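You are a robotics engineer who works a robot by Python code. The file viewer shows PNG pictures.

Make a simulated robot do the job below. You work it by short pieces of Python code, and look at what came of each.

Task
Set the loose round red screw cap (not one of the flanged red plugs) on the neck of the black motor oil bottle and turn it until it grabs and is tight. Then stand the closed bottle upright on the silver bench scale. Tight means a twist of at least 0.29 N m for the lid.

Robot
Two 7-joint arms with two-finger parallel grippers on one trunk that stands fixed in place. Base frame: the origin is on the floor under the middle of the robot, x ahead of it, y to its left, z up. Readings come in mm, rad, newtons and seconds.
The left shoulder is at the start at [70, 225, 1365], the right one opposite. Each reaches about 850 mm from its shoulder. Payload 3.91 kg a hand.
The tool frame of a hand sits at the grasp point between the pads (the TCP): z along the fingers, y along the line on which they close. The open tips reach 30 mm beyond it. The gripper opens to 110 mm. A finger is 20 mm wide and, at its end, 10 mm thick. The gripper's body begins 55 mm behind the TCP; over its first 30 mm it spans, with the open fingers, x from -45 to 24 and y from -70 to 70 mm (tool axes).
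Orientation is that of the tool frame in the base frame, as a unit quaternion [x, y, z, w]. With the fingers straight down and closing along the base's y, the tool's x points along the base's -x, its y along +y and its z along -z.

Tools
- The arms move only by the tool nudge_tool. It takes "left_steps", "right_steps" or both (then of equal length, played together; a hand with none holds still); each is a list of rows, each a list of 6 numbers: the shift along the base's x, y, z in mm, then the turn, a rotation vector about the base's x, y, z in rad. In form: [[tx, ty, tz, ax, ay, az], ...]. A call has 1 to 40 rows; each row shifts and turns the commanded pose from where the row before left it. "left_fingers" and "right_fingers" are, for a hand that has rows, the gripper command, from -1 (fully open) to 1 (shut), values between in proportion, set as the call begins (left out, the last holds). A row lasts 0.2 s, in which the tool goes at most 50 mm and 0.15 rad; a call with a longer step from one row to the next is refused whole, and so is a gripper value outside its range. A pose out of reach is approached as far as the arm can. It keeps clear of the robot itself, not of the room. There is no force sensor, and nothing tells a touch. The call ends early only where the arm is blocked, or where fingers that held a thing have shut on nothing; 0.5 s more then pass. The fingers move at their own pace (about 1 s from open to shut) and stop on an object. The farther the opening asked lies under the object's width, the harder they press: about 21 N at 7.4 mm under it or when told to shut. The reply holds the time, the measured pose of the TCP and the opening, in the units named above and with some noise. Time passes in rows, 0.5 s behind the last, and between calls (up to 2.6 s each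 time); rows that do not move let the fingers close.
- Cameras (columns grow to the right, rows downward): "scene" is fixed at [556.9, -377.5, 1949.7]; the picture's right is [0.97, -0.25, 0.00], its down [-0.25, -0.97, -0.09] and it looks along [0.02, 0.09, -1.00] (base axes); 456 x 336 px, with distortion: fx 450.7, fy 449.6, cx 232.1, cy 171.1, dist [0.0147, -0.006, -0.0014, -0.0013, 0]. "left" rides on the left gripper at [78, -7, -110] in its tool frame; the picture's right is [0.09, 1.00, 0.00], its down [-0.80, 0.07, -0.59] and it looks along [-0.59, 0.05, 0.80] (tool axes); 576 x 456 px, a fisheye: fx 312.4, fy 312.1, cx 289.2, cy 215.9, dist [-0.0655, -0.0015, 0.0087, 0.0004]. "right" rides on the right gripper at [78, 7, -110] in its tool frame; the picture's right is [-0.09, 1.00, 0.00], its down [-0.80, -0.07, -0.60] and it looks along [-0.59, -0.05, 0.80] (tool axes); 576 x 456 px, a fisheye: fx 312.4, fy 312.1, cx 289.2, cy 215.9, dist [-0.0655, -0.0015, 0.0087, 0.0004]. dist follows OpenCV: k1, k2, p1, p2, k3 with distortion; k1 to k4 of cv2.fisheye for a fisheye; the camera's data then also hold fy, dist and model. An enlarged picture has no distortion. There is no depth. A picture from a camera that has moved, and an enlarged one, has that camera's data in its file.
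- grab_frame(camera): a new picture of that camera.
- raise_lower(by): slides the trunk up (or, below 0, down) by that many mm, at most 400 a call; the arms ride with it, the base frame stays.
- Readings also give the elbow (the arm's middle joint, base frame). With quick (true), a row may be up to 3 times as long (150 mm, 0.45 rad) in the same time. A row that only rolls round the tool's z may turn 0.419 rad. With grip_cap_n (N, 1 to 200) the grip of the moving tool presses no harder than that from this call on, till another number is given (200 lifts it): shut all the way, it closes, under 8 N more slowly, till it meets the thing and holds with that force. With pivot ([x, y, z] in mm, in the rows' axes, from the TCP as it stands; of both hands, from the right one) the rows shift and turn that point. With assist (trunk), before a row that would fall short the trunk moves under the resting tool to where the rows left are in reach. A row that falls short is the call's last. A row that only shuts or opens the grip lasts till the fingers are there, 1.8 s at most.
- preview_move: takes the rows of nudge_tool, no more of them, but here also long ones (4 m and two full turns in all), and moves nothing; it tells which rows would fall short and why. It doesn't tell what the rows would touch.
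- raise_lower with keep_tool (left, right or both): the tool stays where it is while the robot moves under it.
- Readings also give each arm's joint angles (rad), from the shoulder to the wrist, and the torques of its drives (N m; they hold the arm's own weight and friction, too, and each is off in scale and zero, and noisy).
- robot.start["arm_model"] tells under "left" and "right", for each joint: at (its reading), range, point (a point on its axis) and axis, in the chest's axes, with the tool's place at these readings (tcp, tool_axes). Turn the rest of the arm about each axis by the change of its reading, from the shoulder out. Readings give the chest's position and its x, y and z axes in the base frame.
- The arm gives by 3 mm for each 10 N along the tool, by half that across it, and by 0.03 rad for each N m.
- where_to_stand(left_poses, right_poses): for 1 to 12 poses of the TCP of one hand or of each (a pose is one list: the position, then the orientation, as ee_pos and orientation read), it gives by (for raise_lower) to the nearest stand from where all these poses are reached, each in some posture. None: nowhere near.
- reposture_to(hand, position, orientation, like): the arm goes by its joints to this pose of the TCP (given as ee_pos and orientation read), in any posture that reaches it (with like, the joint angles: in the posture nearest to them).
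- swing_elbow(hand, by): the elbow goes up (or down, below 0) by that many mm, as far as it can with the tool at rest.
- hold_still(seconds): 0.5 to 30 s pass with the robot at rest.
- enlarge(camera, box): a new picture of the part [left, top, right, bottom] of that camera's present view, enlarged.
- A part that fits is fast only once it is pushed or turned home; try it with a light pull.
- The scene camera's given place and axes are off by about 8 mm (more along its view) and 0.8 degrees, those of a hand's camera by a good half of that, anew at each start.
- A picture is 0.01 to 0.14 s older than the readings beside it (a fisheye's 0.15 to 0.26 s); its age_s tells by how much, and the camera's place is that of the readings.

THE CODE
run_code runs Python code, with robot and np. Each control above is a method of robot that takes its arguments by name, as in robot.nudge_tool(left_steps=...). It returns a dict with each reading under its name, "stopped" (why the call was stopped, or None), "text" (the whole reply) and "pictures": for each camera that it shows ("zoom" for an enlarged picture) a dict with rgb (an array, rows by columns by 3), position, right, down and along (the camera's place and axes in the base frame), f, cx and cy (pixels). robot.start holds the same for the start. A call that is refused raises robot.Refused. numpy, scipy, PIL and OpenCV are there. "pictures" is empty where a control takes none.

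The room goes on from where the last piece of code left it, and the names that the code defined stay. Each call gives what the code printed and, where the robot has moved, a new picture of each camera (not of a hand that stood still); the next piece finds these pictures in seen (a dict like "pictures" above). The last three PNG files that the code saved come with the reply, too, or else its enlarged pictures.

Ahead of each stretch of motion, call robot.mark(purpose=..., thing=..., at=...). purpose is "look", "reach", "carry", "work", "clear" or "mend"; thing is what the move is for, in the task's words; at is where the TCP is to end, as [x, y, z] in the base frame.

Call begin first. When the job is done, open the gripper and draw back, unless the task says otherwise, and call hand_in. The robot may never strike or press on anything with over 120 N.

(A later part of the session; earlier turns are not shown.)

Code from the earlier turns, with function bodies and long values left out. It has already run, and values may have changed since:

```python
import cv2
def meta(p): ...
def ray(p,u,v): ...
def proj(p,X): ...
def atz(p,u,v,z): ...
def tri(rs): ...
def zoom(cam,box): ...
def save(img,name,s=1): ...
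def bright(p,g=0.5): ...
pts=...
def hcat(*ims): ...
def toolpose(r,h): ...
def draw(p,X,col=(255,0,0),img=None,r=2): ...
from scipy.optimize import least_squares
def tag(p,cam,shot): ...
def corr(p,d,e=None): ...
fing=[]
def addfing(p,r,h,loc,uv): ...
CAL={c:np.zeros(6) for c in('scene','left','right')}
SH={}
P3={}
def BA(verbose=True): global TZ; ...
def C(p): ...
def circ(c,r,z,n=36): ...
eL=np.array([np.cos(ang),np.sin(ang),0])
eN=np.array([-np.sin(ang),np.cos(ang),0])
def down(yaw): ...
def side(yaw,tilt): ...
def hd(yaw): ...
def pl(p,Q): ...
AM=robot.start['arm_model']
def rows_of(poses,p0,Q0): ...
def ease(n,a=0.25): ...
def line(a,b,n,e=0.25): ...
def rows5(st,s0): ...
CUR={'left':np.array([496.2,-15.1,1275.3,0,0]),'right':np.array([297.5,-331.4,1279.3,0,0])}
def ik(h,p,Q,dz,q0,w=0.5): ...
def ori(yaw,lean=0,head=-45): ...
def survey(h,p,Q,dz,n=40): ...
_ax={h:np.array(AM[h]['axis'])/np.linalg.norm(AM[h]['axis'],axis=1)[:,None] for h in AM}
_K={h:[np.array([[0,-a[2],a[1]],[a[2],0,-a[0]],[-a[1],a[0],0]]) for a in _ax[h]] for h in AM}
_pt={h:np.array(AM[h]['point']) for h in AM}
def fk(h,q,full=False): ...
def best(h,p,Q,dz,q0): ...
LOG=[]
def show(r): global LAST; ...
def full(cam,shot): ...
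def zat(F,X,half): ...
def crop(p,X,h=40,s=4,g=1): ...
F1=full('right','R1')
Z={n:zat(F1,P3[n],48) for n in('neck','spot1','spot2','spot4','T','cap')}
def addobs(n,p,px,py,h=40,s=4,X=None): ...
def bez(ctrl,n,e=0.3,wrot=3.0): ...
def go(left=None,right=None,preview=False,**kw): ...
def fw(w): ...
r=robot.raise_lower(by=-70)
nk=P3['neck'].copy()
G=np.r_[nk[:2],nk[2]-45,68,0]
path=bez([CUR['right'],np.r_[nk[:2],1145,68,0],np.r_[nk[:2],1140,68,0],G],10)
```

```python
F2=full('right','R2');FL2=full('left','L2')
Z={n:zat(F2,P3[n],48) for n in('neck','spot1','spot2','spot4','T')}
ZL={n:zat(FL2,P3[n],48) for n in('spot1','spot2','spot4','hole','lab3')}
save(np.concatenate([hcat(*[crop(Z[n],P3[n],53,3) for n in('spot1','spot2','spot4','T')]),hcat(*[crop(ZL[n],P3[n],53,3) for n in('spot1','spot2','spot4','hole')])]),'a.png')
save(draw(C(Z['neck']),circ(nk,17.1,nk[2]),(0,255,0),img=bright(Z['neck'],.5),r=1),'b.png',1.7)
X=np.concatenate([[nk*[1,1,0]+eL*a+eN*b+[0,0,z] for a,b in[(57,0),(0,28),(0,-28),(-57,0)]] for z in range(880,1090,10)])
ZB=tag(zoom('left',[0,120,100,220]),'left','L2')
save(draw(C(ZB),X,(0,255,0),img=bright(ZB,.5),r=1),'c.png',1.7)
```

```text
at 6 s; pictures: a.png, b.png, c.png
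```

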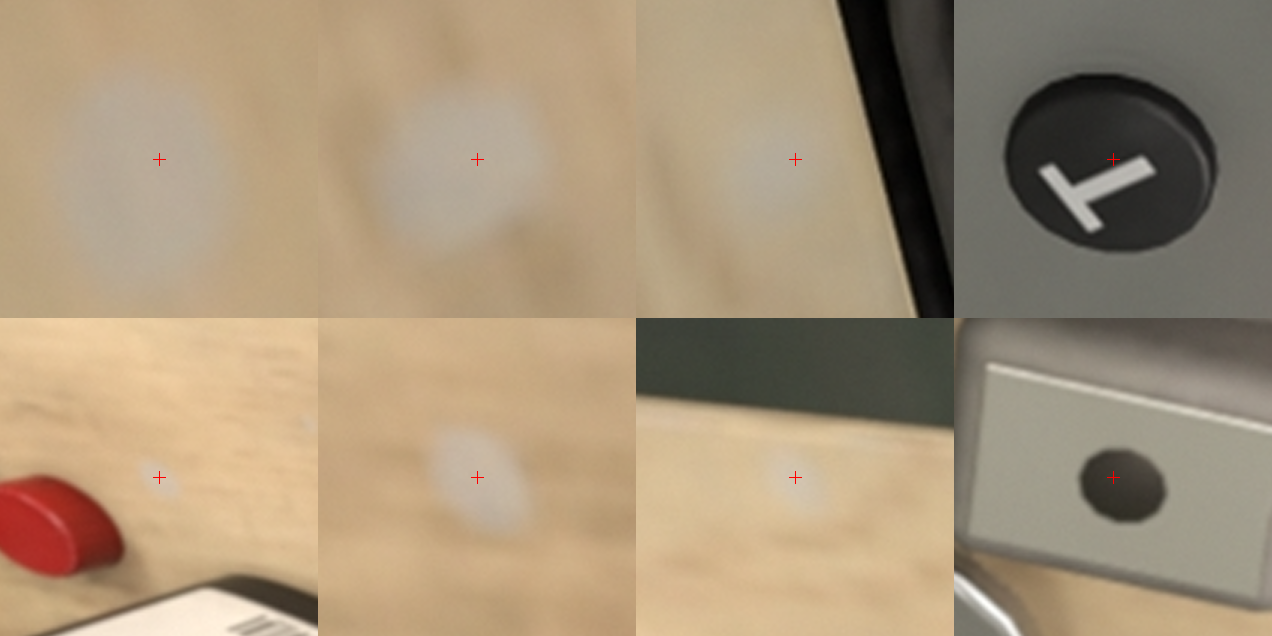

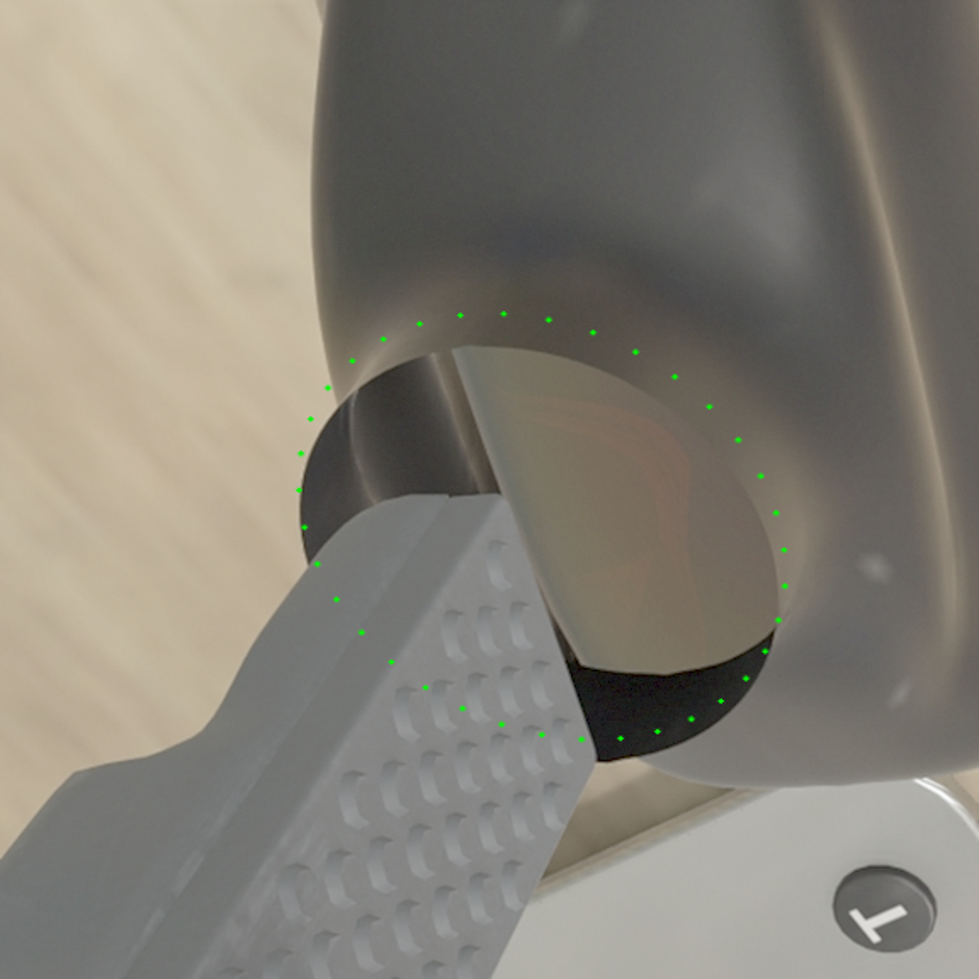

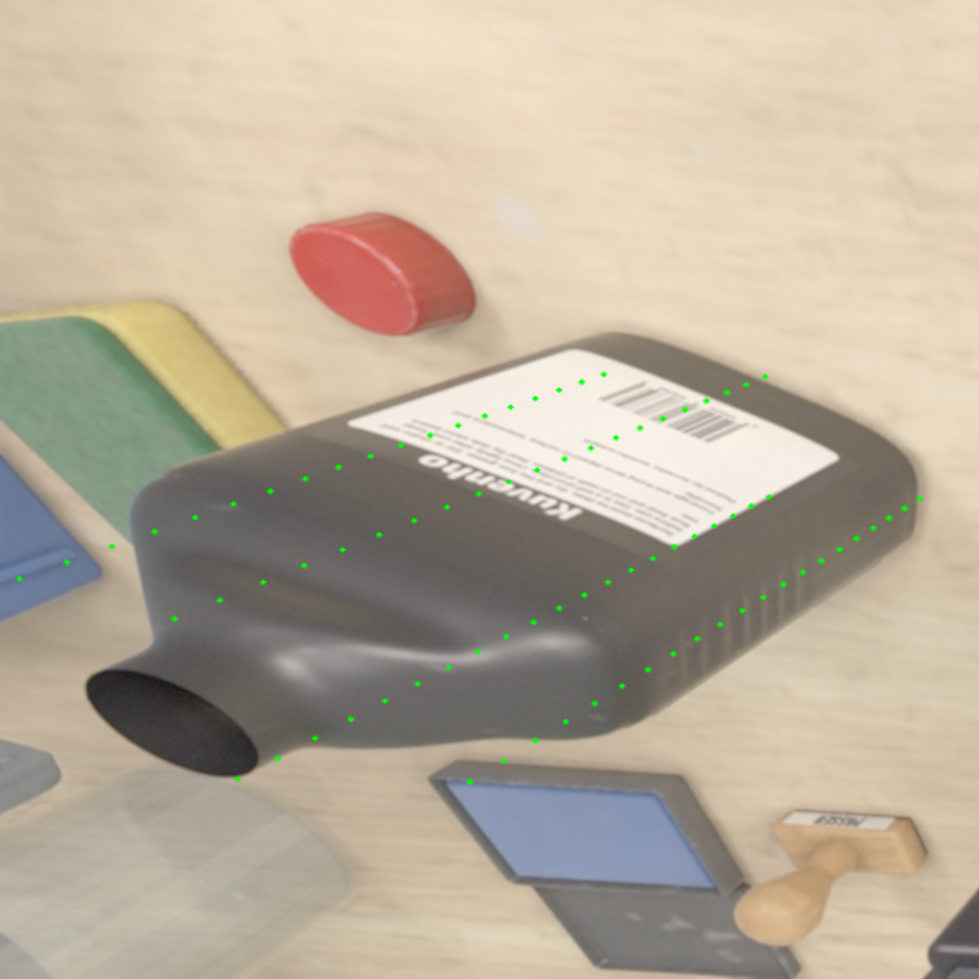

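```python
for n,p,x,y in[('spot1',Z,142,182),('spot2',Z,461-318,168),('spot4',Z,772-636,175),('T',Z,1106-954,173),('spot1',ZL,159,478-318),('spot2',ZL,479-318,481-318),('spot4',ZL,797-636,483-318),('hole',ZL,1123-954,485-318)]: addobs(n,p[n],x,y,53,3)
u,v=proj(C(Z['neck']),nk)[0];pts['neck'].append((Z['neck'],u-2/1.7,v+28/1.7))
pts['neck'].append((ZB,175/1.7,721/1.7))
for n,x,y in[('lab1',573,349),('lab2',841,457),('lab3',677,546),('lab4',345,423),('cap',354,279)]:pts[n].append((ZB,x/1.7,y/1.7))
BA()
nk=P3['neck'].copy()
G=np.r_[nk[:2],1041,68,0]
path=bez([CUR['right'],np.r_[nk[:2],1145,68,0],np.r_[nk[:2],1140,68,0],G],10)
r=go(right=path,right_fingers=fw(90))
```

```text
cost 39.8301068426241 dof 86 max 2.300729501091928
{'scene': array([ 0.026, -2.192, -4.602, -0.003,  0.001,  0.009]), 'left': array([-0.566, -2.4  , -5.747, -0.   , -0.002, -0.001]), 'right': array([ 2.051,  1.592,  3.568, -0.014,  0.001,  0.   ])} [879.019  -0.388  -0.165   0.113] [1.89  0.191 0.416 0.935]
{'L0': array([-0.006,  0.039,  0.172, -0.001, -0.   ,  0.   ]), 'L2': array([-0.002, -0.115, -0.019,  0.   ,  0.   , -0.   ]), 'R0': array([-0.038, -0.029,  0.049, -0.001,  0.   , -0.001]), 'R1': array([ 0.48 ,  0.808, -0.205, -0.   , -0.002,  0.002]), 'R2': array([-0.44 , -0.723, -0.009,  0.001,  0.002, -0.001])}
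spot2 [ 486.782 -281.27   878.962] [0.783 0.775 1.88 ]
hole [ 657.232 -117.537  933.913] [1.19  0.763 2.198]
screwA [ 573.788 -130.508  965.009] [0.981 0.741 2.033]
screwB [526.891 -98.184 965.454] [1.037 0.815 2.923]
screwC [578.965 -73.736 965.233] [1.238 0.852 2.925]
T [ 713.393 -274.712  897.905] [1.174 0.971 2.11 ]
spot3 [829.605 -85.506 879.032] [1.769 1.305 1.914]
spot4 [ 434.005 -318.809  879.008] [0.797 0.807 1.876]
spot5 [ 896.545 -123.378  879.017] [1.953 1.396 1.915]
spot1 [ 527.96  -469.839  879.076] [0.857 1.081 1.924]
cap [ 548.654 -517.881  901.187] [1.041 1.321 2.19 ]
neck [ 605.577 -414.587 1088.312] [0.696 0.684 1.482]
lab1 [ 564.256 -444.418  909.488] [1.03  1.184 2.141]
lab2 [ 597.345 -364.056  908.518] [1.045 1.036 2.147]
lab3 [ 598.276 -364.193  988.493] [0.928 0.917 1.861]
lab4 [ 564.485 -444.011  989.502] [0.939 1.031 1.866]
stopped None
time: 8.7
left_ee_pos: [496.4, -14.2, 1206.9]
left_orientation: [0.0, 1.0, 0.0, 0.0]
left_gripper_width: 110.0
left_joint angles: [2.206, 0.059, -1.899, 1.342, -1.459, 0.677, 2.786]
left_joint torques: [13.49, 3.19, 5.37, -4.97, 0.22, -0.26, -0.25]
left_elbow: [315.7, 222.9, 1469.4]
right_ee_pos: [606.4, -414.1, 1046.7]
right_orientation: [-0.56, 0.829, 0.0, 0.002]
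right_gripper_width: 90.0
right_joint angles: [1.922, 0.625, -2.372, 0.935, -1.241, 0.572, 0.677]
right_joint torques: [12.11, -3.22, 3.49, -1.71, 0.25, 0.34, -0.09]
right_elbow: [310.4, -388.0, 1368.8]
right joints allow a turn about the tool's z of: [2.443, -3.665]
trunk travel left (down, up): [-790.0, 150.0]
chest position: [5.5, -0.6, 1295.8]
chest axes: [[1.0, -0.0002, -0.0035], [0.0002, 1.0, 0.0011], [0.0035, -0.0011, 1.0]]
right err [0.823 0.487 5.7  ] [ 0.002 -0.003  0.001]
at 9 s; pictures: scene, right
```

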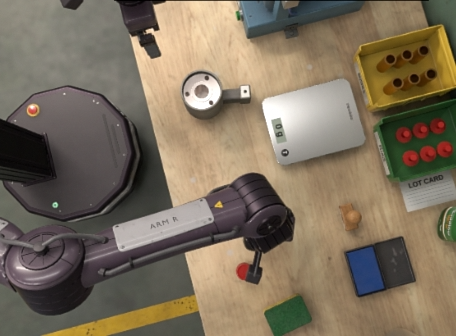

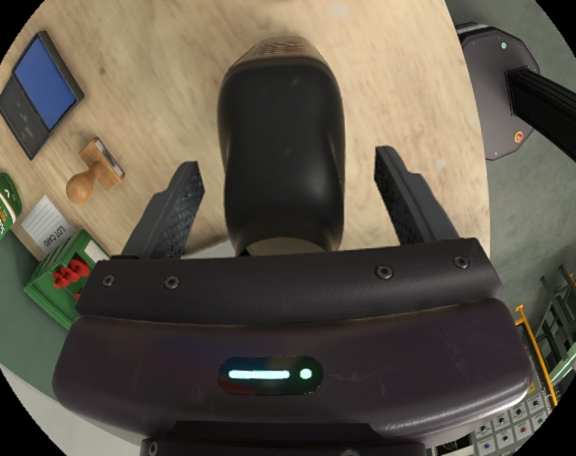

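```python
g=robot.grab_frame(camera='left');print(g['text'])
A=tag(zoom('left',[0,110,130,290]),'left','L3');B=tag(zoom('right',[180,130,400,280]),'right','R3')
save(bright(A,.55),'a.png',1.7);save(draw(C(B),circ(nk,17.1,nk[2]),(0,255,0),img=bright(B,.5),r=1),'b.png',1.7)
print(B['position'])
def frames(h,q):
    m=AM[h];Rm=np.eye(3);t=np.zeros(3);P=[];A=[];T=[]
    for i in range(7):
        p=_pt[h][i];P.append(Rm@p+t);A.append(Rm@_ax[h][i]);d=q[i]-m['at'][i];K=_K[h][i]
        Ri=np.eye(3)+np.sin(d)*K+(1-np.cos(d))*K@K;t=t+Rm@(p-Ri@p);Rm=Rm@Ri
    return np.array(P)/1e3,np.array(A),(Rm@np.array(m['tcp'])+t)/1e3
def reg(h,q):
    P,A,t=frames(h,q);cols=[]
    for X,k in((P[3],3),(P[4],4),(P[6],7)):
        cols.append([np.cross(A[i],X-P[i])[2]*9.81 if i<k else 0 for i in range(7)])
    return np.array(cols).T
D=[robot.start]+LOG[:2]
M=np.concatenate([reg('right',d['right_joint angles']) for d in D]);y=np.concatenate([d['right_joint torques'] for d in D])
ms=np.linalg.lstsq(M,y,rcond=None)[0];print(ms,(y-M@ms).reshape(-1,7))
d=LOG[-1];Mq=reg('right',d['right_joint angles']);print('res',d['right_joint torques']-Mq@ms,'per N',Mq[:,2]/9.81)
for d in [robot.start]+LOG:
    t,Mx=fk('right',d['right_joint angles']);print(np.array(d['chest position'])+np.array(d['chest axes']).T@t-d['right_ee_pos'])
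```

```text
taken
[ 571.  -485.3 1157.3]
[2.434 1.455 1.146] [[-0.293  0.208  0.271 -0.393 -0.012  0.133 -0.05 ]
 [ 0.038 -0.198  0.475  0.004 -0.053 -0.048 -0.02 ]
 [-0.683 -0.058  0.312  0.046  0.118 -0.008  0.   ]]
res [-7.023 -0.411 -1.474  2.53   0.235  0.342 -0.09 ] per N [ 0.532 -0.065  0.167 -0.174  0.001 -0.     0.   ]
[-5.499  2.925  1.133]
[-3.407  2.409  1.829]
[-5.037  2.686  2.813]
[-2.586  2.135  4.797]
at 9 s; pictures: a.png, b.png
```

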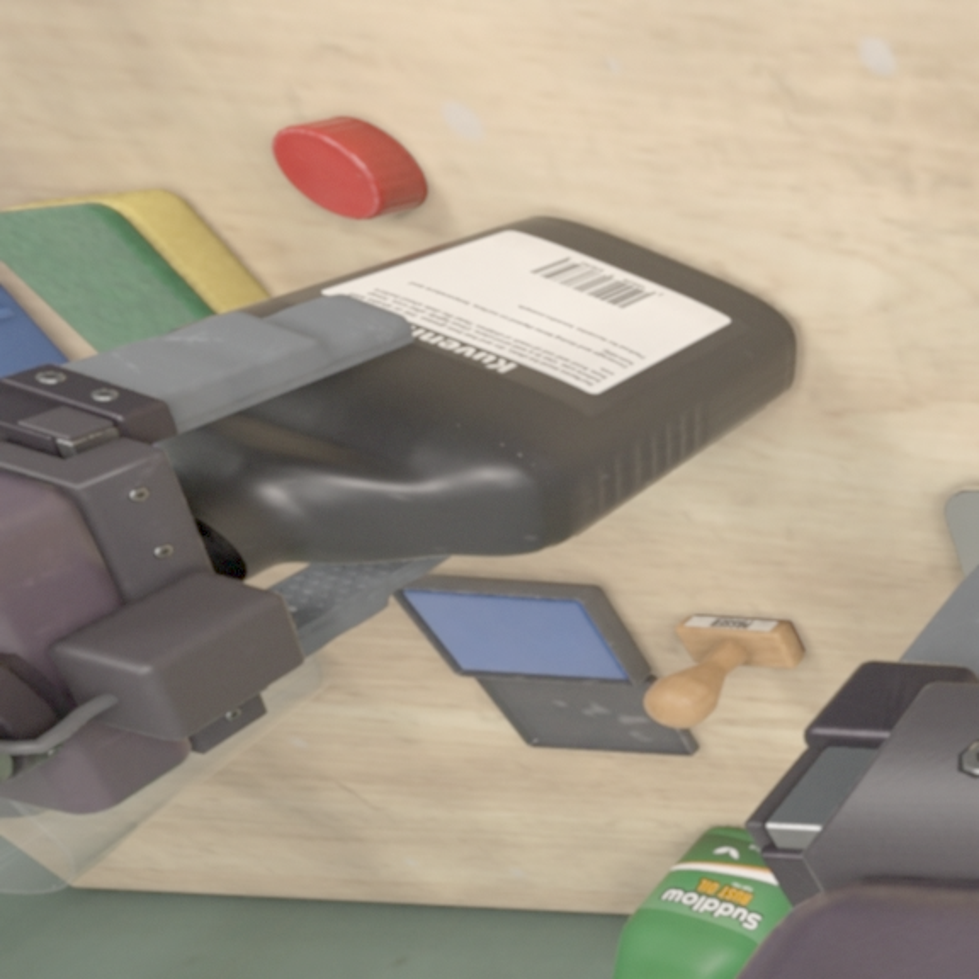

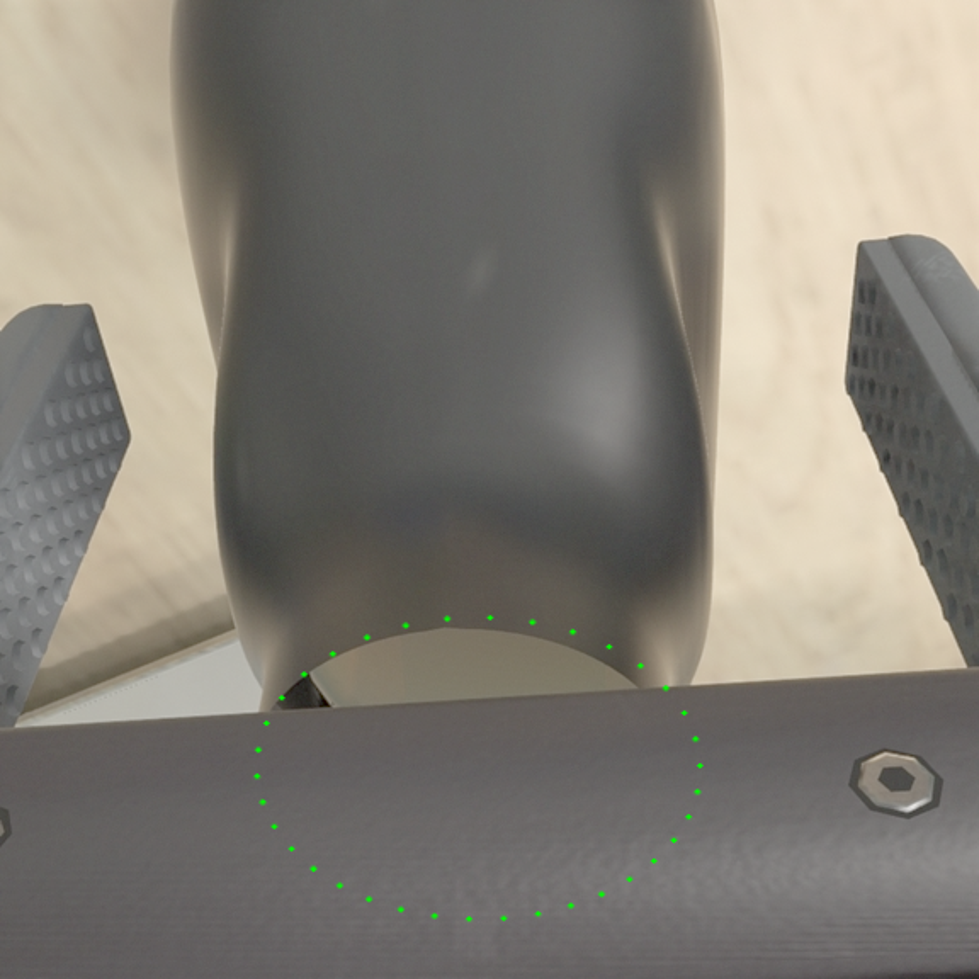

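```python
t,Q=toolpose(LAST,'right')
def toolray(p,u,v):
    o,d=ray(C(p),u,v);return Q.inv().apply(o-t),Q.inv().apply(d)
def cut(o,d,ax,val): return o+d*(val-o[ax])/d[ax]
for n,uv in[('rail corner',(163,445)),('rail edge',(213,570)),('blk',(283,597)),('blk2',(303,658)),('screw',(139,494)),('screw',(164,551))]:
    o,d=toolray(A,uv[0]/1.7,uv[1]/1.7);print(n,[cut(o,d,0,x).round(1) for x in(-12,-17,-20,-24,-45)])
for n,uv in[('tip',(412,325)),('base',(168,410)),('base2',(175,435))]:
    o,d=toolray(A,uv[0]/1.7,uv[1]/1.7);print(n,cut(o,d,0,-10))
for uv in[(480,699),(896,783)]:
    o,d=toolray(B,uv[0]/1.7,uv[1]/1.7);print('own',[cut(o,d,0,x).round(1) for x in(12,17,20,24)])
```

```text
rail corner [array([-12. ,  44.3, -43.2]), array([-17. ,  49.3, -47.3]), array([-20. ,  52.3, -49.7]), array([-24. ,  56.3, -53. ]), array([-45. ,  77.1, -70.1])]
rail edge [array([-12. ,  -4.2, -43.1]), array([-17. ,   1.7, -47.2]), array([-20. ,   5.2, -49.7]), array([-24. ,   9.8, -52.9]), array([-45. ,  34.3, -70.1])]
blk [array([-12. , -28.3, -28.6]), array([-17. , -22.1, -32.9]), array([-20. , -18.3, -35.5]), array([-24. , -13.3, -39. ]), array([-45. ,  13. , -57.3])]
blk2 [array([-12. , -58.3, -29. ]), array([-17. , -51.5, -33.3]), array([-20. , -47.5, -35.9]), array([-24. , -42. , -39.4]), array([-45. , -13.5, -57.6])]
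screw [array([-12. ,  32.4, -52.1]), array([-17. ,  37.6, -56. ]), array([-20. ,  40.7, -58.4]), array([-24. ,  44.8, -61.5]), array([-45. ,  66.6, -78. ])]
screw [array([-12. ,  10.6, -52. ]), array([-17. ,  16.2, -55.9]), array([-20. ,  19.5, -58.3]), array([-24. ,  24. , -61.4]), array([-45. ,  47.4, -77.9])]
tip [-10.     50.081  33.133]
base [-10.     52.39  -37.642]
base2 [-10.     43.966 -38.199]
own [array([ 12. ,   1.7, -44. ]), array([ 17. ,   2.2, -49.1]), array([ 20. ,   2.5, -52.2]), array([ 24. ,   2.9, -56.3])]
own [array([ 12. ,  28.2, -54. ]), array([ 17. ,  26.6, -58.3]), array([ 20. ,  25.6, -60.9]), array([ 24. ,  24.3, -64.4])]
at 9 s; pictures: none, as the robot has not moved
```

```python
def force(d,h='right'):
    Mq=reg(h,d[h+'_joint angles']);res=d[h+'_joint torques']-Mq@ms;per=Mq[:,2]/9.81
    print('torque res',res,'down load N %.1f'%(res@per/(per@per)))
robot.mark(purpose='reach',thing='black motor oil bottle',at=[606,-415,1049])
r=go(right=[CUR['right']+[0,0,8,0,0]],right_fingers=fw(70));force(r)
```

```text
stopped None
time: 10.5
left_ee_pos: [496.9, -14.6, 1207.1]
left_orientation: [0.0, 1.0, 0.0, 0.0]
left_gripper_width: 110.0
left_joint angles: [2.208, 0.061, -1.895, 1.347, -1.461, 0.675, 2.787]
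left_joint torques: [13.31, 4.05, 5.31, -5.32, 0.22, -0.37, -0.18]
left_elbow: [315.5, 223.2, 1467.5]
right_ee_pos: [601.5, -413.9, 1049.6]
right_orientation: [-0.56, 0.829, 0.001, 0.003]
right_gripper_width: 70.1
right_joint angles: [1.943, 0.649, -2.361, 0.979, -1.25, 0.552, 0.689]
right_joint torques: [18.42, -3.38, 5.28, -4.41, -0.05, 0.03, -0.08]
right_elbow: [306.3, -394.1, 1374.2]
right joints allow a turn about the tool's z of: [2.443, -3.665]
trunk travel left (down, up): [-790.0, 150.0]
chest position: [6.5, -2.9, 1295.4]
chest axes: [[1.0, 0.0, -0.0048], [0.0, 1.0, 0.0018], [0.0048, -0.0018, 1.0]]
right err [-4.077  0.687  0.6  ] [ 0.005 -0.004  0.001]
torque res [-0.449 -0.366  0.036 -0.315 -0.067  0.031 -0.08 ] down load N -0.4
at 10 s; pictures: scene, right
```

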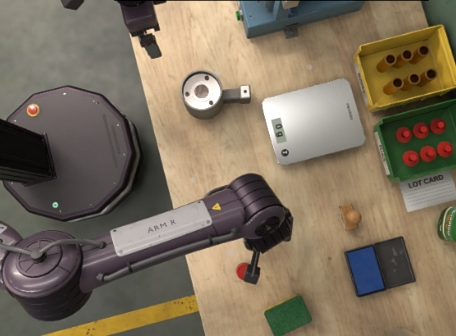

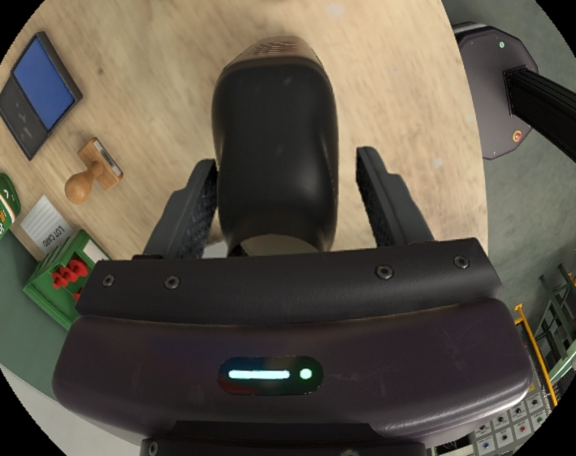

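```python
CUR['right'][:3]+=[-2.4,1.4,0.5]
CUR['left'][:3]=[496.3,-15.1,1205.5]
g1=CUR['right']+[3.8,-1,0,0,0]
r=go(right=[g1]*5,right_fingers=1);force(r)
B=tag(zoom('right',[180,130,400,280]),'right','R4');save(draw(C(B),circ(nk,17.1,nk[2]),(0,255,0),img=bright(B,.5),r=1),'b.png',1.5)
```

```text
stopped None
time: 11.8
left_ee_pos: [497.6, -15.0, 1205.5]
left_orientation: [0.0, 1.0, 0.0, 0.0]
left_gripper_width: 110.0
left_joint angles: [2.208, 0.063, -1.895, 1.347, -1.461, 0.675, 2.787]
left_joint torques: [13.05, 3.9, 5.45, -5.25, 0.26, -0.39, -0.25]
left_elbow: [315.5, 223.2, 1467.5]
right_ee_pos: [606.5, -414.6, 1049.7]
right_orientation: [-0.559, 0.829, 0.0, -0.001]
right_gripper_width: 57.4
right_joint angles: [1.93, 0.627, -2.368, 0.946, -1.255, 0.567, 0.677]
right_joint torques: [18.78, -2.86, 5.18, -3.86, -0.07, 0.2, -0.05]
right_elbow: [308.6, -391.7, 1372.7]
right joints allow a turn about the tool's z of: [2.443, -3.665]
trunk travel left (down, up): [-790.0, 150.0]
chest position: [6.8, -3.0, 1295.4]
chest axes: [[1.0, -0.0001, -0.005], [0.0001, 1.0, 0.0018], [0.005, -0.0018, 1.0]]
right err [-0.477 -0.413  0.2  ] [-0.001  0.002 -0.   ]
torque res [-0.304 -0.005  0.154  0.344 -0.076  0.202 -0.05 ] down load N -0.6
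at 12 s; pictures: scene, right, b.png
```

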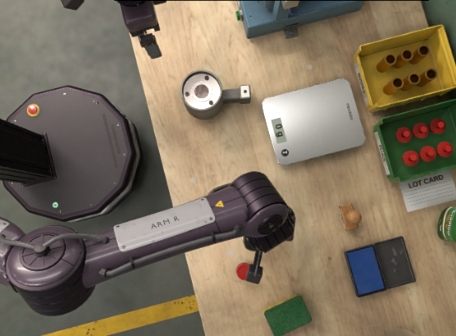

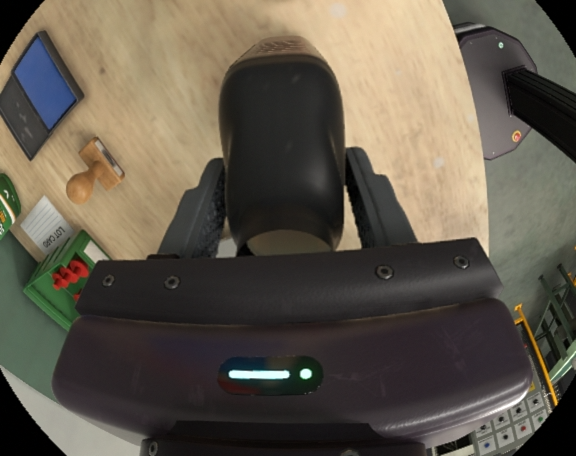

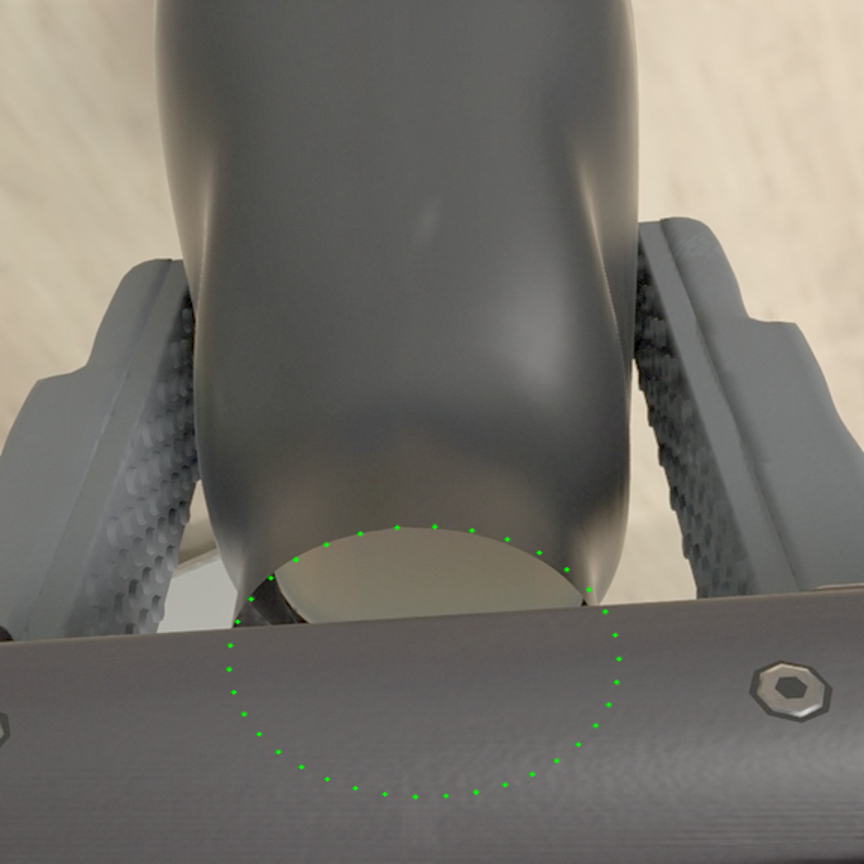

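```python
robot.mark(purpose='carry',thing='black motor oil bottle',at=[540,-330,1050])
ZG=CUR['right'][2]
r=go(right=line(CUR['right'],CUR['right']+[0,0,15,0,0],3));force(r)
B=tag(zoom('right',[180,130,400,280]),'right','R5');t,Q=toolpose(r,'right')
save(draw(C(B),circ(nk+t-[606.5,-414.6,1049.7],17.1,nk[2]+t[2]-1049.7),(0,255,0),img=bright(B,.5),r=1),'b.png',1.5)
save(bright(zoom('left',[0,110,130,290]),.6),'a.png',1.3)
```

```text
stopped None
time: 12.7
left_ee_pos: [497.8, -15.0, 1205.8]
left_orientation: [0.0, 1.0, 0.0, 0.0]
left_gripper_width: 110.0
left_joint angles: [2.21, 0.066, -1.894, 1.351, -1.461, 0.675, 2.789]
left_joint torques: [12.46, 3.59, 4.99, -5.08, 0.34, -0.35, -0.21]
left_elbow: [312.4, 228.4, 1467.4]
right_ee_pos: [607.2, -413.9, 1064.9]
right_orientation: [-0.559, 0.829, 0.001, -0.001]
right_gripper_width: 57.4
right_joint angles: [1.957, 0.618, -2.374, 0.934, -1.286, 0.585, 0.658]
right_joint torques: [22.56, -4.42, 6.1, -6.29, 0.11, 0.06, -0.07]
right_elbow: [309.4, -387.8, 1377.3]
right joints allow a turn about the tool's z of: [2.443, -3.665]
trunk travel left (down, up): [-790.0, 150.0]
chest position: [7.4, -4.0, 1294.1]
chest axes: [[1.0, 0.0001, -0.0057], [0.0, 1.0, 0.0022], [0.0057, -0.0022, 1.0]]
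right err [0.223 0.287 0.4  ] [ 0.001  0.003 -0.   ]
torque res [ 3.473 -1.382  1.141 -2.004  0.103  0.062 -0.07 ] down load N 7.2
at 13 s; pictures: scene, right, b.png, a.png
```

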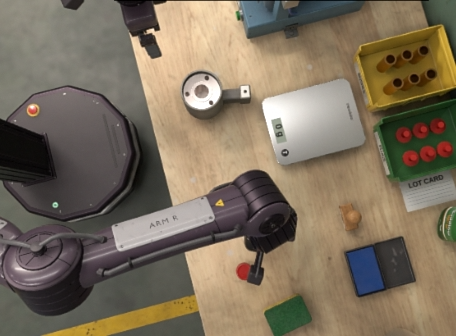

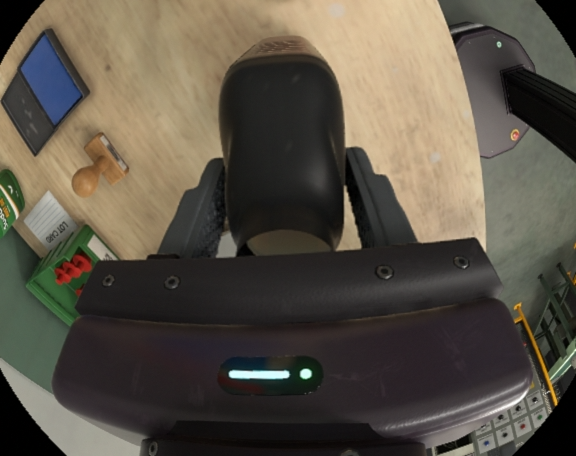

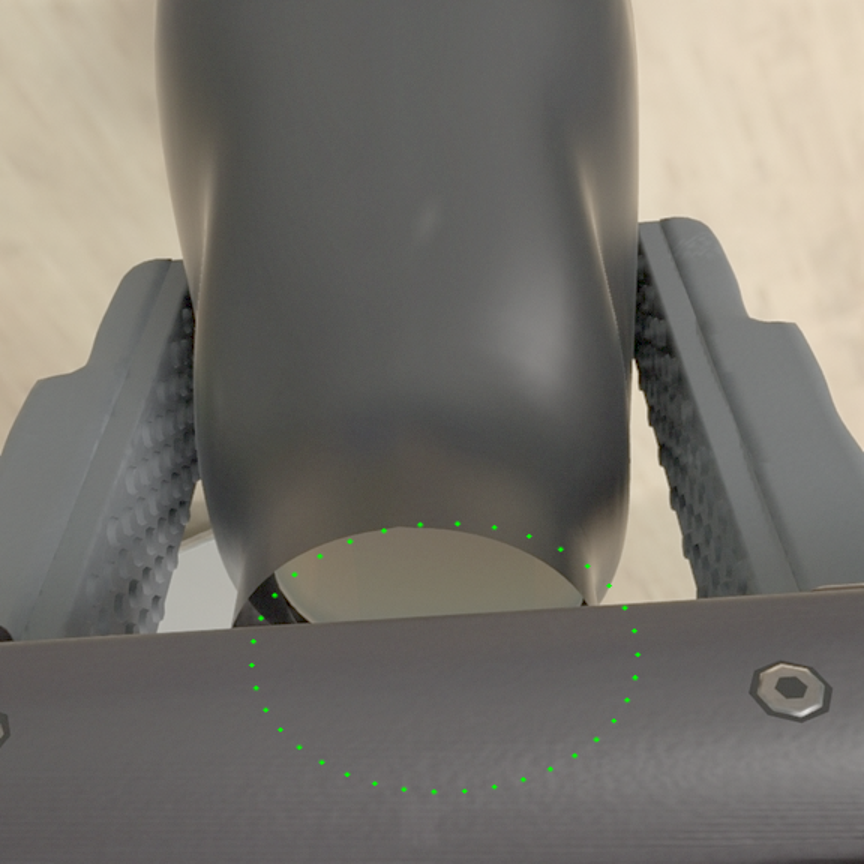

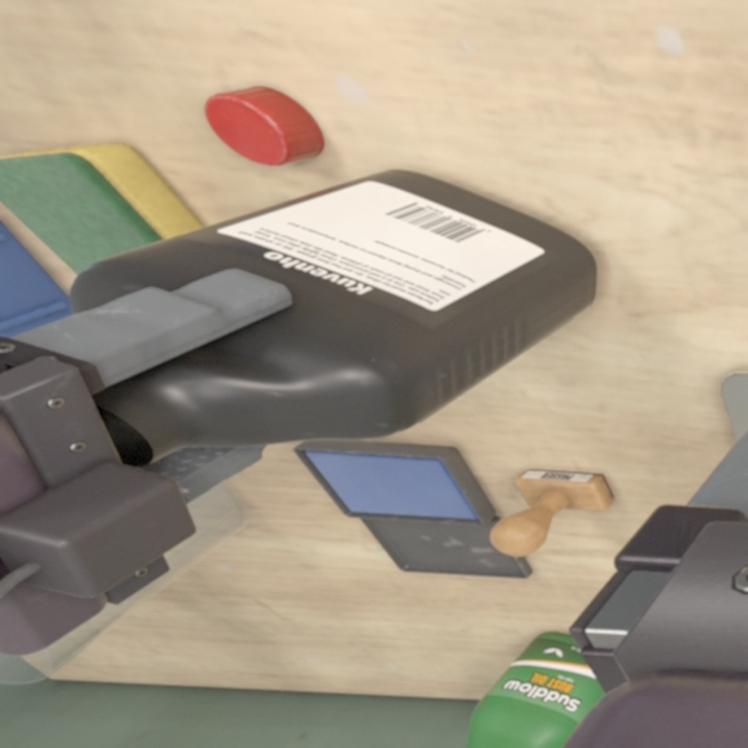

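```python
W=np.array([540,-330,0.])
Lg=np.r_[W-30*hd(-45)+[0,0,975],-225,70]
Lpre=Lg.copy();Lpre[:3]-=105*ori(135,70).apply([0,0,1])
n=32
ls=line(CUR['left'],Lpre,n,.12)
a=CUR['right'];b=np.r_[W[:2],ZG+15,135,0]
rs=line(a,b,28)+[b]*4
zs=np.r_[np.zeros(24),ease(8)]
rs=[s-[0,0,15.5*z,0,0] for s,z in zip(rs,zs)]
robot.mark(purpose='carry',thing='black motor oil bottle',at=[540,-330,1049])
r=go(left=ls,right=rs)
if r: force(r)
```

```text
stopped None
time: 20.2
left_ee_pos: [448.5, -235.3, 1012.8]
left_orientation: [0.758, -0.315, 0.527, 0.218]
left_gripper_width: 110.0
left_joint angles: [1.768, -0.229, -2.323, 1.707, 0.019, -0.939, -0.843]
left_joint torques: [11.52, 2.27, 6.53, -2.09, 1.36, -1.05, -0.14]
left_elbow: [354.8, 142.4, 1338.2]
right_ee_pos: [541.4, -328.5, 1051.1]
right_orientation: [0.924, -0.382, -0.002, -0.002]
right_gripper_width: 57.4
right_joint angles: [2.103, 0.768, -2.342, 1.506, -1.211, 0.394, -0.122]
right_joint torques: [18.52, -4.72, 8.54, -4.73, 0.16, -0.13, -0.1]
right_elbow: [271.5, -422.2, 1398.6]
left joints allow a turn about the tool's z of: [0.349, -4.712]
right joints allow a turn about the tool's z of: [3.142, -2.967]
trunk travel left (down, up): [-790.0, 150.0]
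chest position: [6.5, -2.9, 1294.8]
chest axes: [[1.0, 0.0, -0.0049], [0.0, 1.0, 0.0023], [0.0049, -0.0023, 1.0]]
left err [-0.518  3.718  1.888] [ 0.006  0.004 -0.001]
right err [1.4 1.5 2.1] [0.005 0.002 0.001]
torque res [ 2.106 -1.175  1.473 -1.615  0.156 -0.126 -0.1  ] down load N 5.4
at 20 s; pictures: scene, right, left
```

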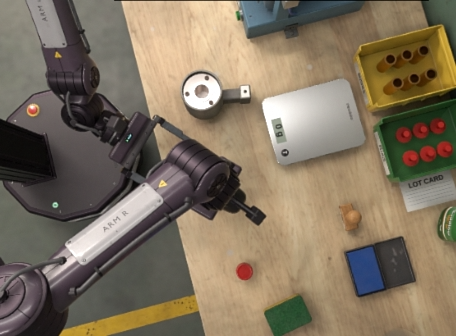

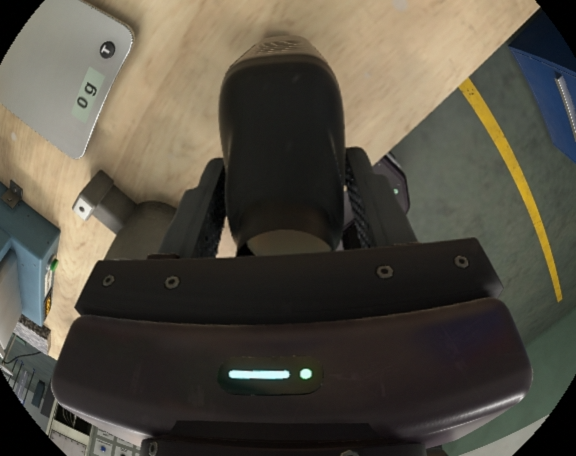

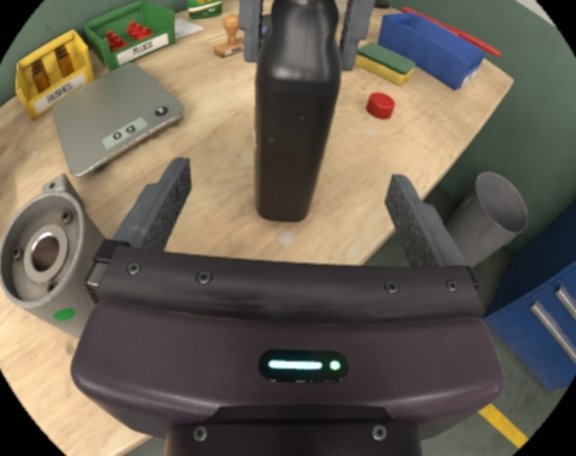

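```python
FL=full('left','L4');tL,QL=toolpose(LAST,'left')
ZL={n:zat(FL,P3[n],48) for n in('spot1','spot2','spot4','T','cap','screwA','screwB','screwC')}
save(np.concatenate([hcat(*[crop(ZL[n],P3[n],80,2) for n in('spot1','spot2','spot4','T')]),hcat(*[crop(ZL[n],P3[n],80,2) for n in('cap','screwA','screwB','screwC')])]),'a.png')
robot.mark(purpose='reach',thing='black motor oil bottle',at=Lg[:3].tolist())
a=CUR['right']
r=go(left=line(CUR['left'],Lg,8),right=line(a,a-[0,0,2.3,0,0],8),left_fingers=fw(90))
if r:
    force(r)
    A=tag(zoom('left',[130,0,450,270]),'left','L5');tL,QL=toolpose(r,'left')
    save(bright(A,.6),'b.png',1.5)
```

```text
stopped None
time: 22.3
left_ee_pos: [514.9, -305.2, 974.4]
left_orientation: [0.757, -0.314, 0.529, 0.22]
left_gripper_width: 90.2
left_joint angles: [1.325, -0.239, -2.103, 1.19, 0.126, -0.668, -1.361]
left_joint torques: [12.53, -3.14, 7.02, -0.49, 2.09, -0.51, -0.12]
left_elbow: [346.1, 136.2, 1214.3]
right_ee_pos: [539.2, -329.3, 1050.2]
right_orientation: [0.924, -0.382, 0.001, -0.002]
right_gripper_width: 57.4
right_joint angles: [2.108, 0.777, -2.342, 1.517, -1.21, 0.387, -0.12]
right_joint torques: [14.36, -3.34, 6.17, -2.26, -0.26, 0.4, -0.02]
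right_elbow: [271.8, -427.4, 1396.8]
left joints allow a turn about the tool's z of: [0.524, -2.094]
right joints allow a turn about the tool's z of: [3.142, -2.967]
trunk travel left (down, up): [-790.0, 150.0]
chest position: [6.2, -2.7, 1294.3]
chest axes: [[1.0, 0.0, -0.0046], [0.0, 1.0, 0.0021], [0.0046, -0.0021, 1.0]]
left err [-3.887  3.587 -0.6  ] [ 0.     0.002 -0.002]
right err [-0.8  0.7  3.5] [ 0.003 -0.003  0.001]
torque res [-1.95   0.273 -0.936  0.825 -0.269  0.405 -0.02 ] down load N -4.2
at 22 s; pictures: scene, left, a.png, b.png
```

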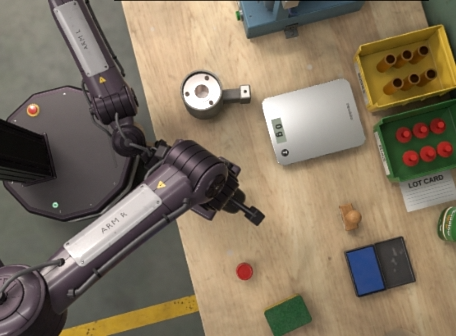

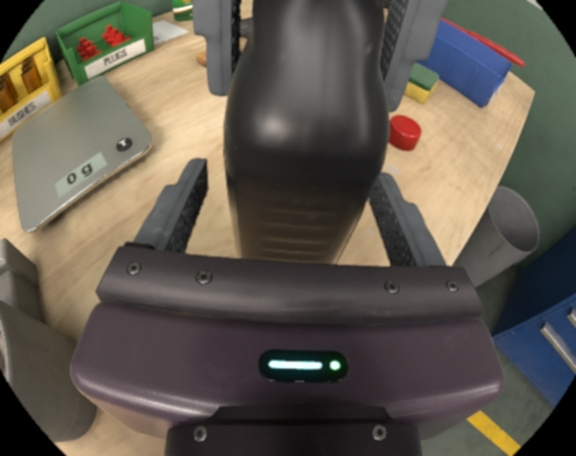

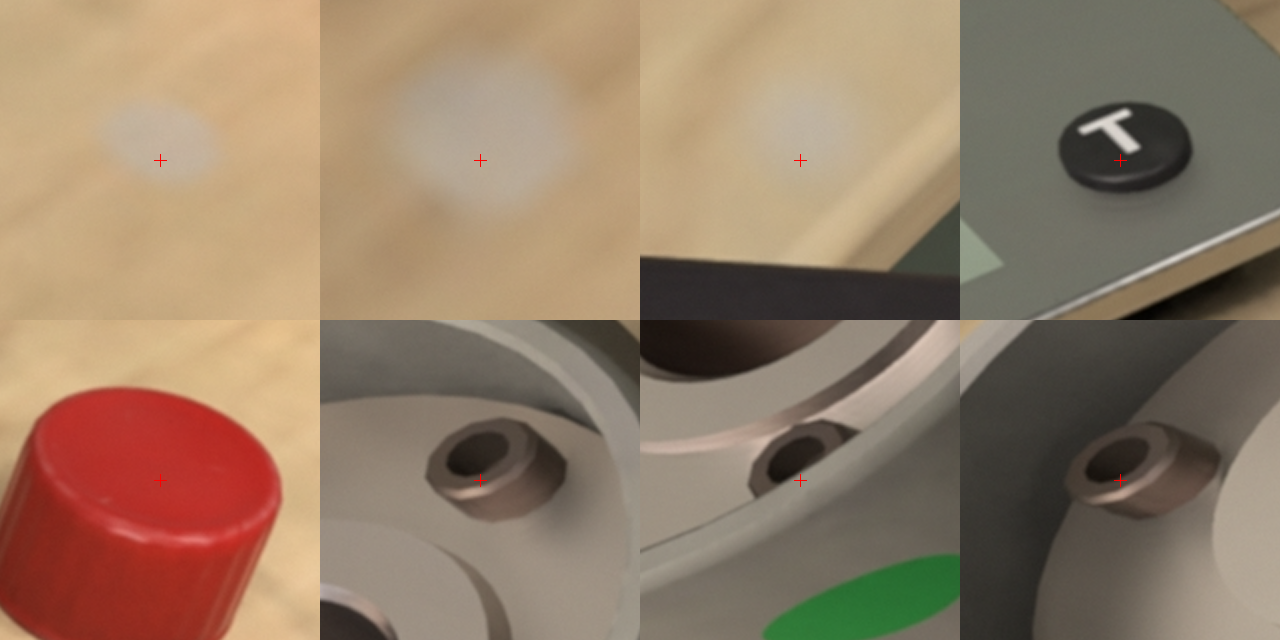

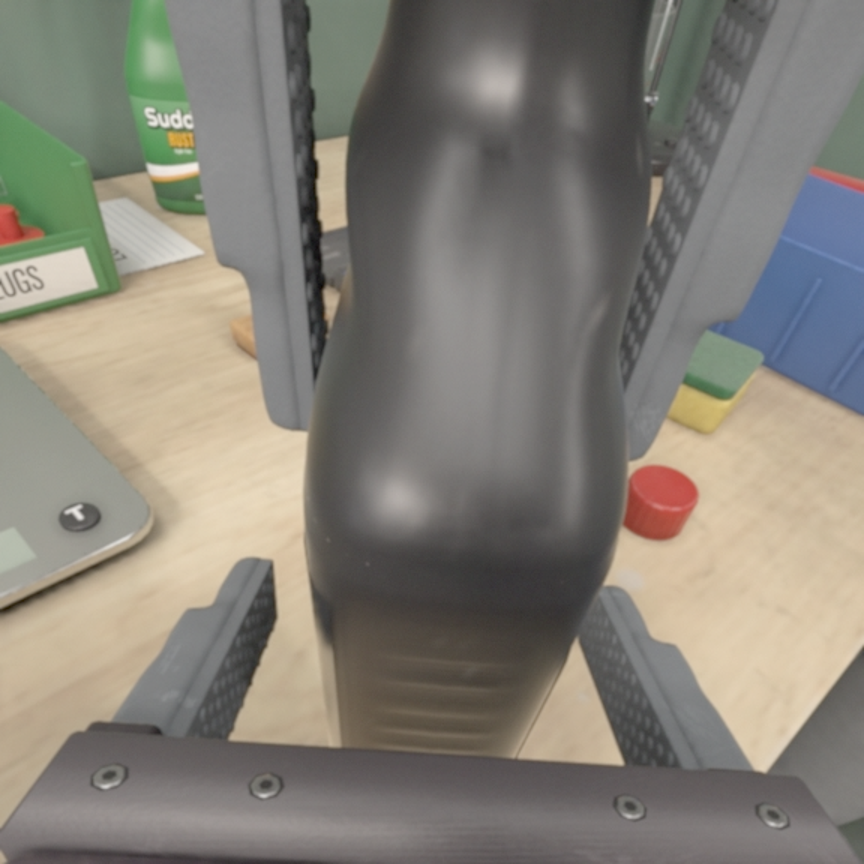

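```python
import inspect
for n,x,y in[('spot1',160,143),('spot2',483-320,128),('spot4',803-640,130),('T',1120-960,139),('cap',158,464-320),('screwA',478-320,455-320),('screwB',797-640,458-320),('screwC',1117-960,459-320)]: addobs(n,ZL[n],x,y,80,2)
def BA(verbose=True):
    global TZ
    cams=list(CAL);names=[n for n in pts if len(pts[n])>1];shots=sorted({o[0]['shot'] for n in names for o in pts[n]}-{'S'})
    x0=np.concatenate([np.zeros(18),np.zeros(6*len(shots)),[878,0,0,0]]+[tri([ray(*o) for o in pts[n]])[0] for n in names])
    def un(x):
        c={k:x[6*i:6*i+6] for i,k in enumerate(cams)};s={k:x[18+6*i:24+6*i] for i,k in enumerate(shots)}
        j=18+6*len(shots);return c,s,x[j:j+4],dict(zip(names,x[j+4:].reshape(-1,3)))
    def res(x):
        c,s,g,P=un(x);r=[]
        r+=list(c['scene']/np.array([5,5,10,.009,.009,.009]))
        for k in('left','right'): r+=list(c[k]/np.array([3,3,4,.006,.006,.006]))
        for k in s: r+=list(s[k]/np.array([.9,.9,.9,.002,.002,.002]))
        r+=list(g[1:]/np.array([1,.5,1]))
        for n in names:
            for p,u,v in pts[n]:
                r+=list((proj(corr(p,c[p['cam']],s.get(p['shot'])),P[n])[0]-[u,v])/max(1.0,p['f']*0.0007))
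            if n.startswith('spot'): r.append((P[n][2]-g[0])/.3)
        for p,t,Q,l,uv in fing:
            l=l+np.sign(l)*g[1:];e=s.get(p['shot'])
            r+=list((proj(corr(p,c[p['cam']]),t+Q.apply(l))[0]-uv)/7)
        return np.array(r)
    o=least_squares(res,x0,x_scale='jac');c,s,g,P=un(o.x)
    sd=un(np.sqrt(np.diag(np.linalg.inv(o.jac.T@o.jac))))
    CAL.update(c);SH.update(s);P3.update(P);TZ=g[0]
    if verbose:
        print('cost',2*o.cost,'dof',len(o.fun)-len(x0),'max',np.abs(o.fun).max());print(c,g,sd[2]);print(s)
        for n in names:
            if n[:3] in('cap','nec','T'):print(n,P[n],sd[3][n])
BA()
eS=hd(-45);eT=hd(45)
def onplane(p,u,v,n,c):
    o,d=ray(C(p),u,v);return o+d*((c-o)@n)/(d@n)
for a,b,s in[((335,700),(543,717),-45),((222,266),(735,320),-10),((305,490),(622,520),-42)]:
    X=[onplane(A,u/1.5,v/1.5,eS,W+s*eS) for u,v in(a,b)];print([(round((x-tL)@eT,1),round(x[2],1)) for x in X])
print('cam in tool',QL.inv().apply(A['position']-tL),QL.inv().apply(seen['left']['position']-tL),[QL.inv().apply(p['position']-tL) for p in LAST['pictures'].values()])
for h in('left','right'):
    t,Q=toolpose(robot.start,h);print(Q.inv().apply(robot.start['pictures'][h]['position']-t))
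```

```text
cost 36.57447858397715 dof 102 max 2.2938257603445575
{'scene': array([ 0.122, -2.307, -5.724, -0.003,  0.001,  0.007]), 'left': array([-0.976, -1.617, -6.795,  0.   , -0.   , -0.002]), 'right': array([ 1.871,  2.21 ,  2.523, -0.014,  0.001, -0.001])} [880.477  -0.35   -0.022  -0.684] [1.524 0.342 0.395 0.789]
{'L0': array([-0.01 , -0.194,  0.298, -0.001, -0.   ,  0.   ]), 'L2': array([-0.096, -0.43 ,  0.065, -0.   , -0.   , -0.001]), 'L4': array([-0.321,  0.437, -0.484, -0.   ,  0.001,  0.   ]), 'R0': array([ 0.073, -0.197,  0.178, -0.001, -0.   , -0.001]), 'R1': array([ 0.894,  1.139, -0.305, -0.001, -0.001,  0.002]), 'R2': array([-0.561, -0.822,  0.194,  0.002,  0.001, -0.001])}
T [ 713.273 -274.853  899.674] [1.151 0.828 1.555]
cap [ 549.142 -518.008  902.543] [0.991 1.337 1.628]
neck [ 605.765 -414.633 1089.645] [0.799 0.742 1.112]
[(np.float64(24.5), np.float64(975.5)), (np.float64(-25.3), np.float64(974.3))]
[(np.float64(42.7), np.float64(1049.7)), (np.float64(-41.2), np.float64(1050.0))]
[(np.float64(26.4), np.float64(1033.7)), (np.float64(-23.1), np.float64(1033.4))]
cam in tool [  79.363   -8.694 -107.941] [  79.363   -8.694 -107.941] []
[  76.678   -7.1   -110.954]
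[  78.419    5.919 -109.232]
at 22 s; pictures: none, as the robot has not moved
```

```python
robot.mark(purpose='reach',thing='black motor oil bottle',at=Lg[:3].tolist())
a=CUR['right'];l=CUR['left']
r=go(left=[l+np.r_[3*eS,0,0]]*4,right=[a+[0,0,2,0,0]]*4,left_fingers=1,right_fingers=fw(76))
assert r['right_gripper_width']>70
robot.mark(purpose='clear',thing='black motor oil bottle',at=[540,-330,1140])
a=CUR['right']
r=go(right=line(a,[540,-330,1140,135,0],6));force(r)
```

```text
stopped None
time: 23.5
left_ee_pos: [519.0, -307.6, 975.6]
left_orientation: [0.758, -0.312, 0.529, 0.22]
left_gripper_width: 57.1
left_joint angles: [1.297, -0.236, -2.075, 1.171, 0.129, -0.656, -1.403]
left_joint torques: [12.35, -3.56, 7.21, 0.38, 1.88, -0.39, -0.18]
left_elbow: [345.1, 137.3, 1208.7]
right_ee_pos: [538.2, -330.3, 1048.4]
right_orientation: [0.924, -0.382, 0.0, -0.002]
right_gripper_width: 75.7
right_joint angles: [2.101, 0.778, -2.34, 1.517, -1.206, 0.386, -0.119]
right_joint torques: [16.34, -4.07, 7.27, -3.57, 0.01, 0.04, -0.02]
right_elbow: [271.8, -427.4, 1396.8]
left joints allow a turn about the tool's z of: [0.698, -2.094]
right joints allow a turn about the tool's z of: [3.142, -2.967]
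trunk travel left (down, up): [-790.0, 150.0]
chest position: [5.5, -4.0, 1294.9]
chest axes: [[1.0, 0.0001, -0.0048], [-0.0001, 1.0, 0.0023], [0.0048, -0.0023, 1.0]]
left err [-1.908  3.308  0.6  ] [-0.001  0.004  0.002]
right err [-1.8 -0.3 -0.3] [ 0.004 -0.002  0.001]
stopped None
time: 25.1
left_ee_pos: [518.9, -307.6, 975.7]
left_orientation: [0.758, -0.312, 0.53, 0.219]
left_gripper_width: 57.1
left_joint angles: [1.297, -0.237, -2.073, 1.171, 0.129, -0.656, -1.403]
left_joint torques: [11.91, -3.4, 6.9, 1.05, 1.44, -0.23, -0.21]
left_elbow: [345.1, 137.3, 1208.7]
right_ee_pos: [541.1, -332.3, 1137.9]
right_orientation: [0.924, -0.382, 0.001, -0.002]
right_gripper_width: 75.7
right_joint angles: [2.255, 0.749, -2.302, 1.464, -1.395, 0.499, -0.206]
right_joint torques: [15.97, -5.31, 7.4, -4.39, -0.06, 0.13, -0.1]
right_elbow: [258.0, -418.3, 1429.6]
right joints allow a turn about the tool's z of: [3.142, -2.793]
trunk travel left (down, up): [-790.0, 150.0]
chest position: [5.3, -3.8, 1294.9]
chest axes: [[1.0, 0.0, -0.0047], [0.0, 1.0, 0.0022], [0.0047, -0.0022, 1.0]]
right err [ 1.1 -2.3 -2.1] [ 0.003 -0.003  0.001]
torque res [-0.032 -0.99   0.388 -0.723 -0.072  0.134 -0.1  ] down load N 0.8
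at 25 s; pictures: scene, right, left
```

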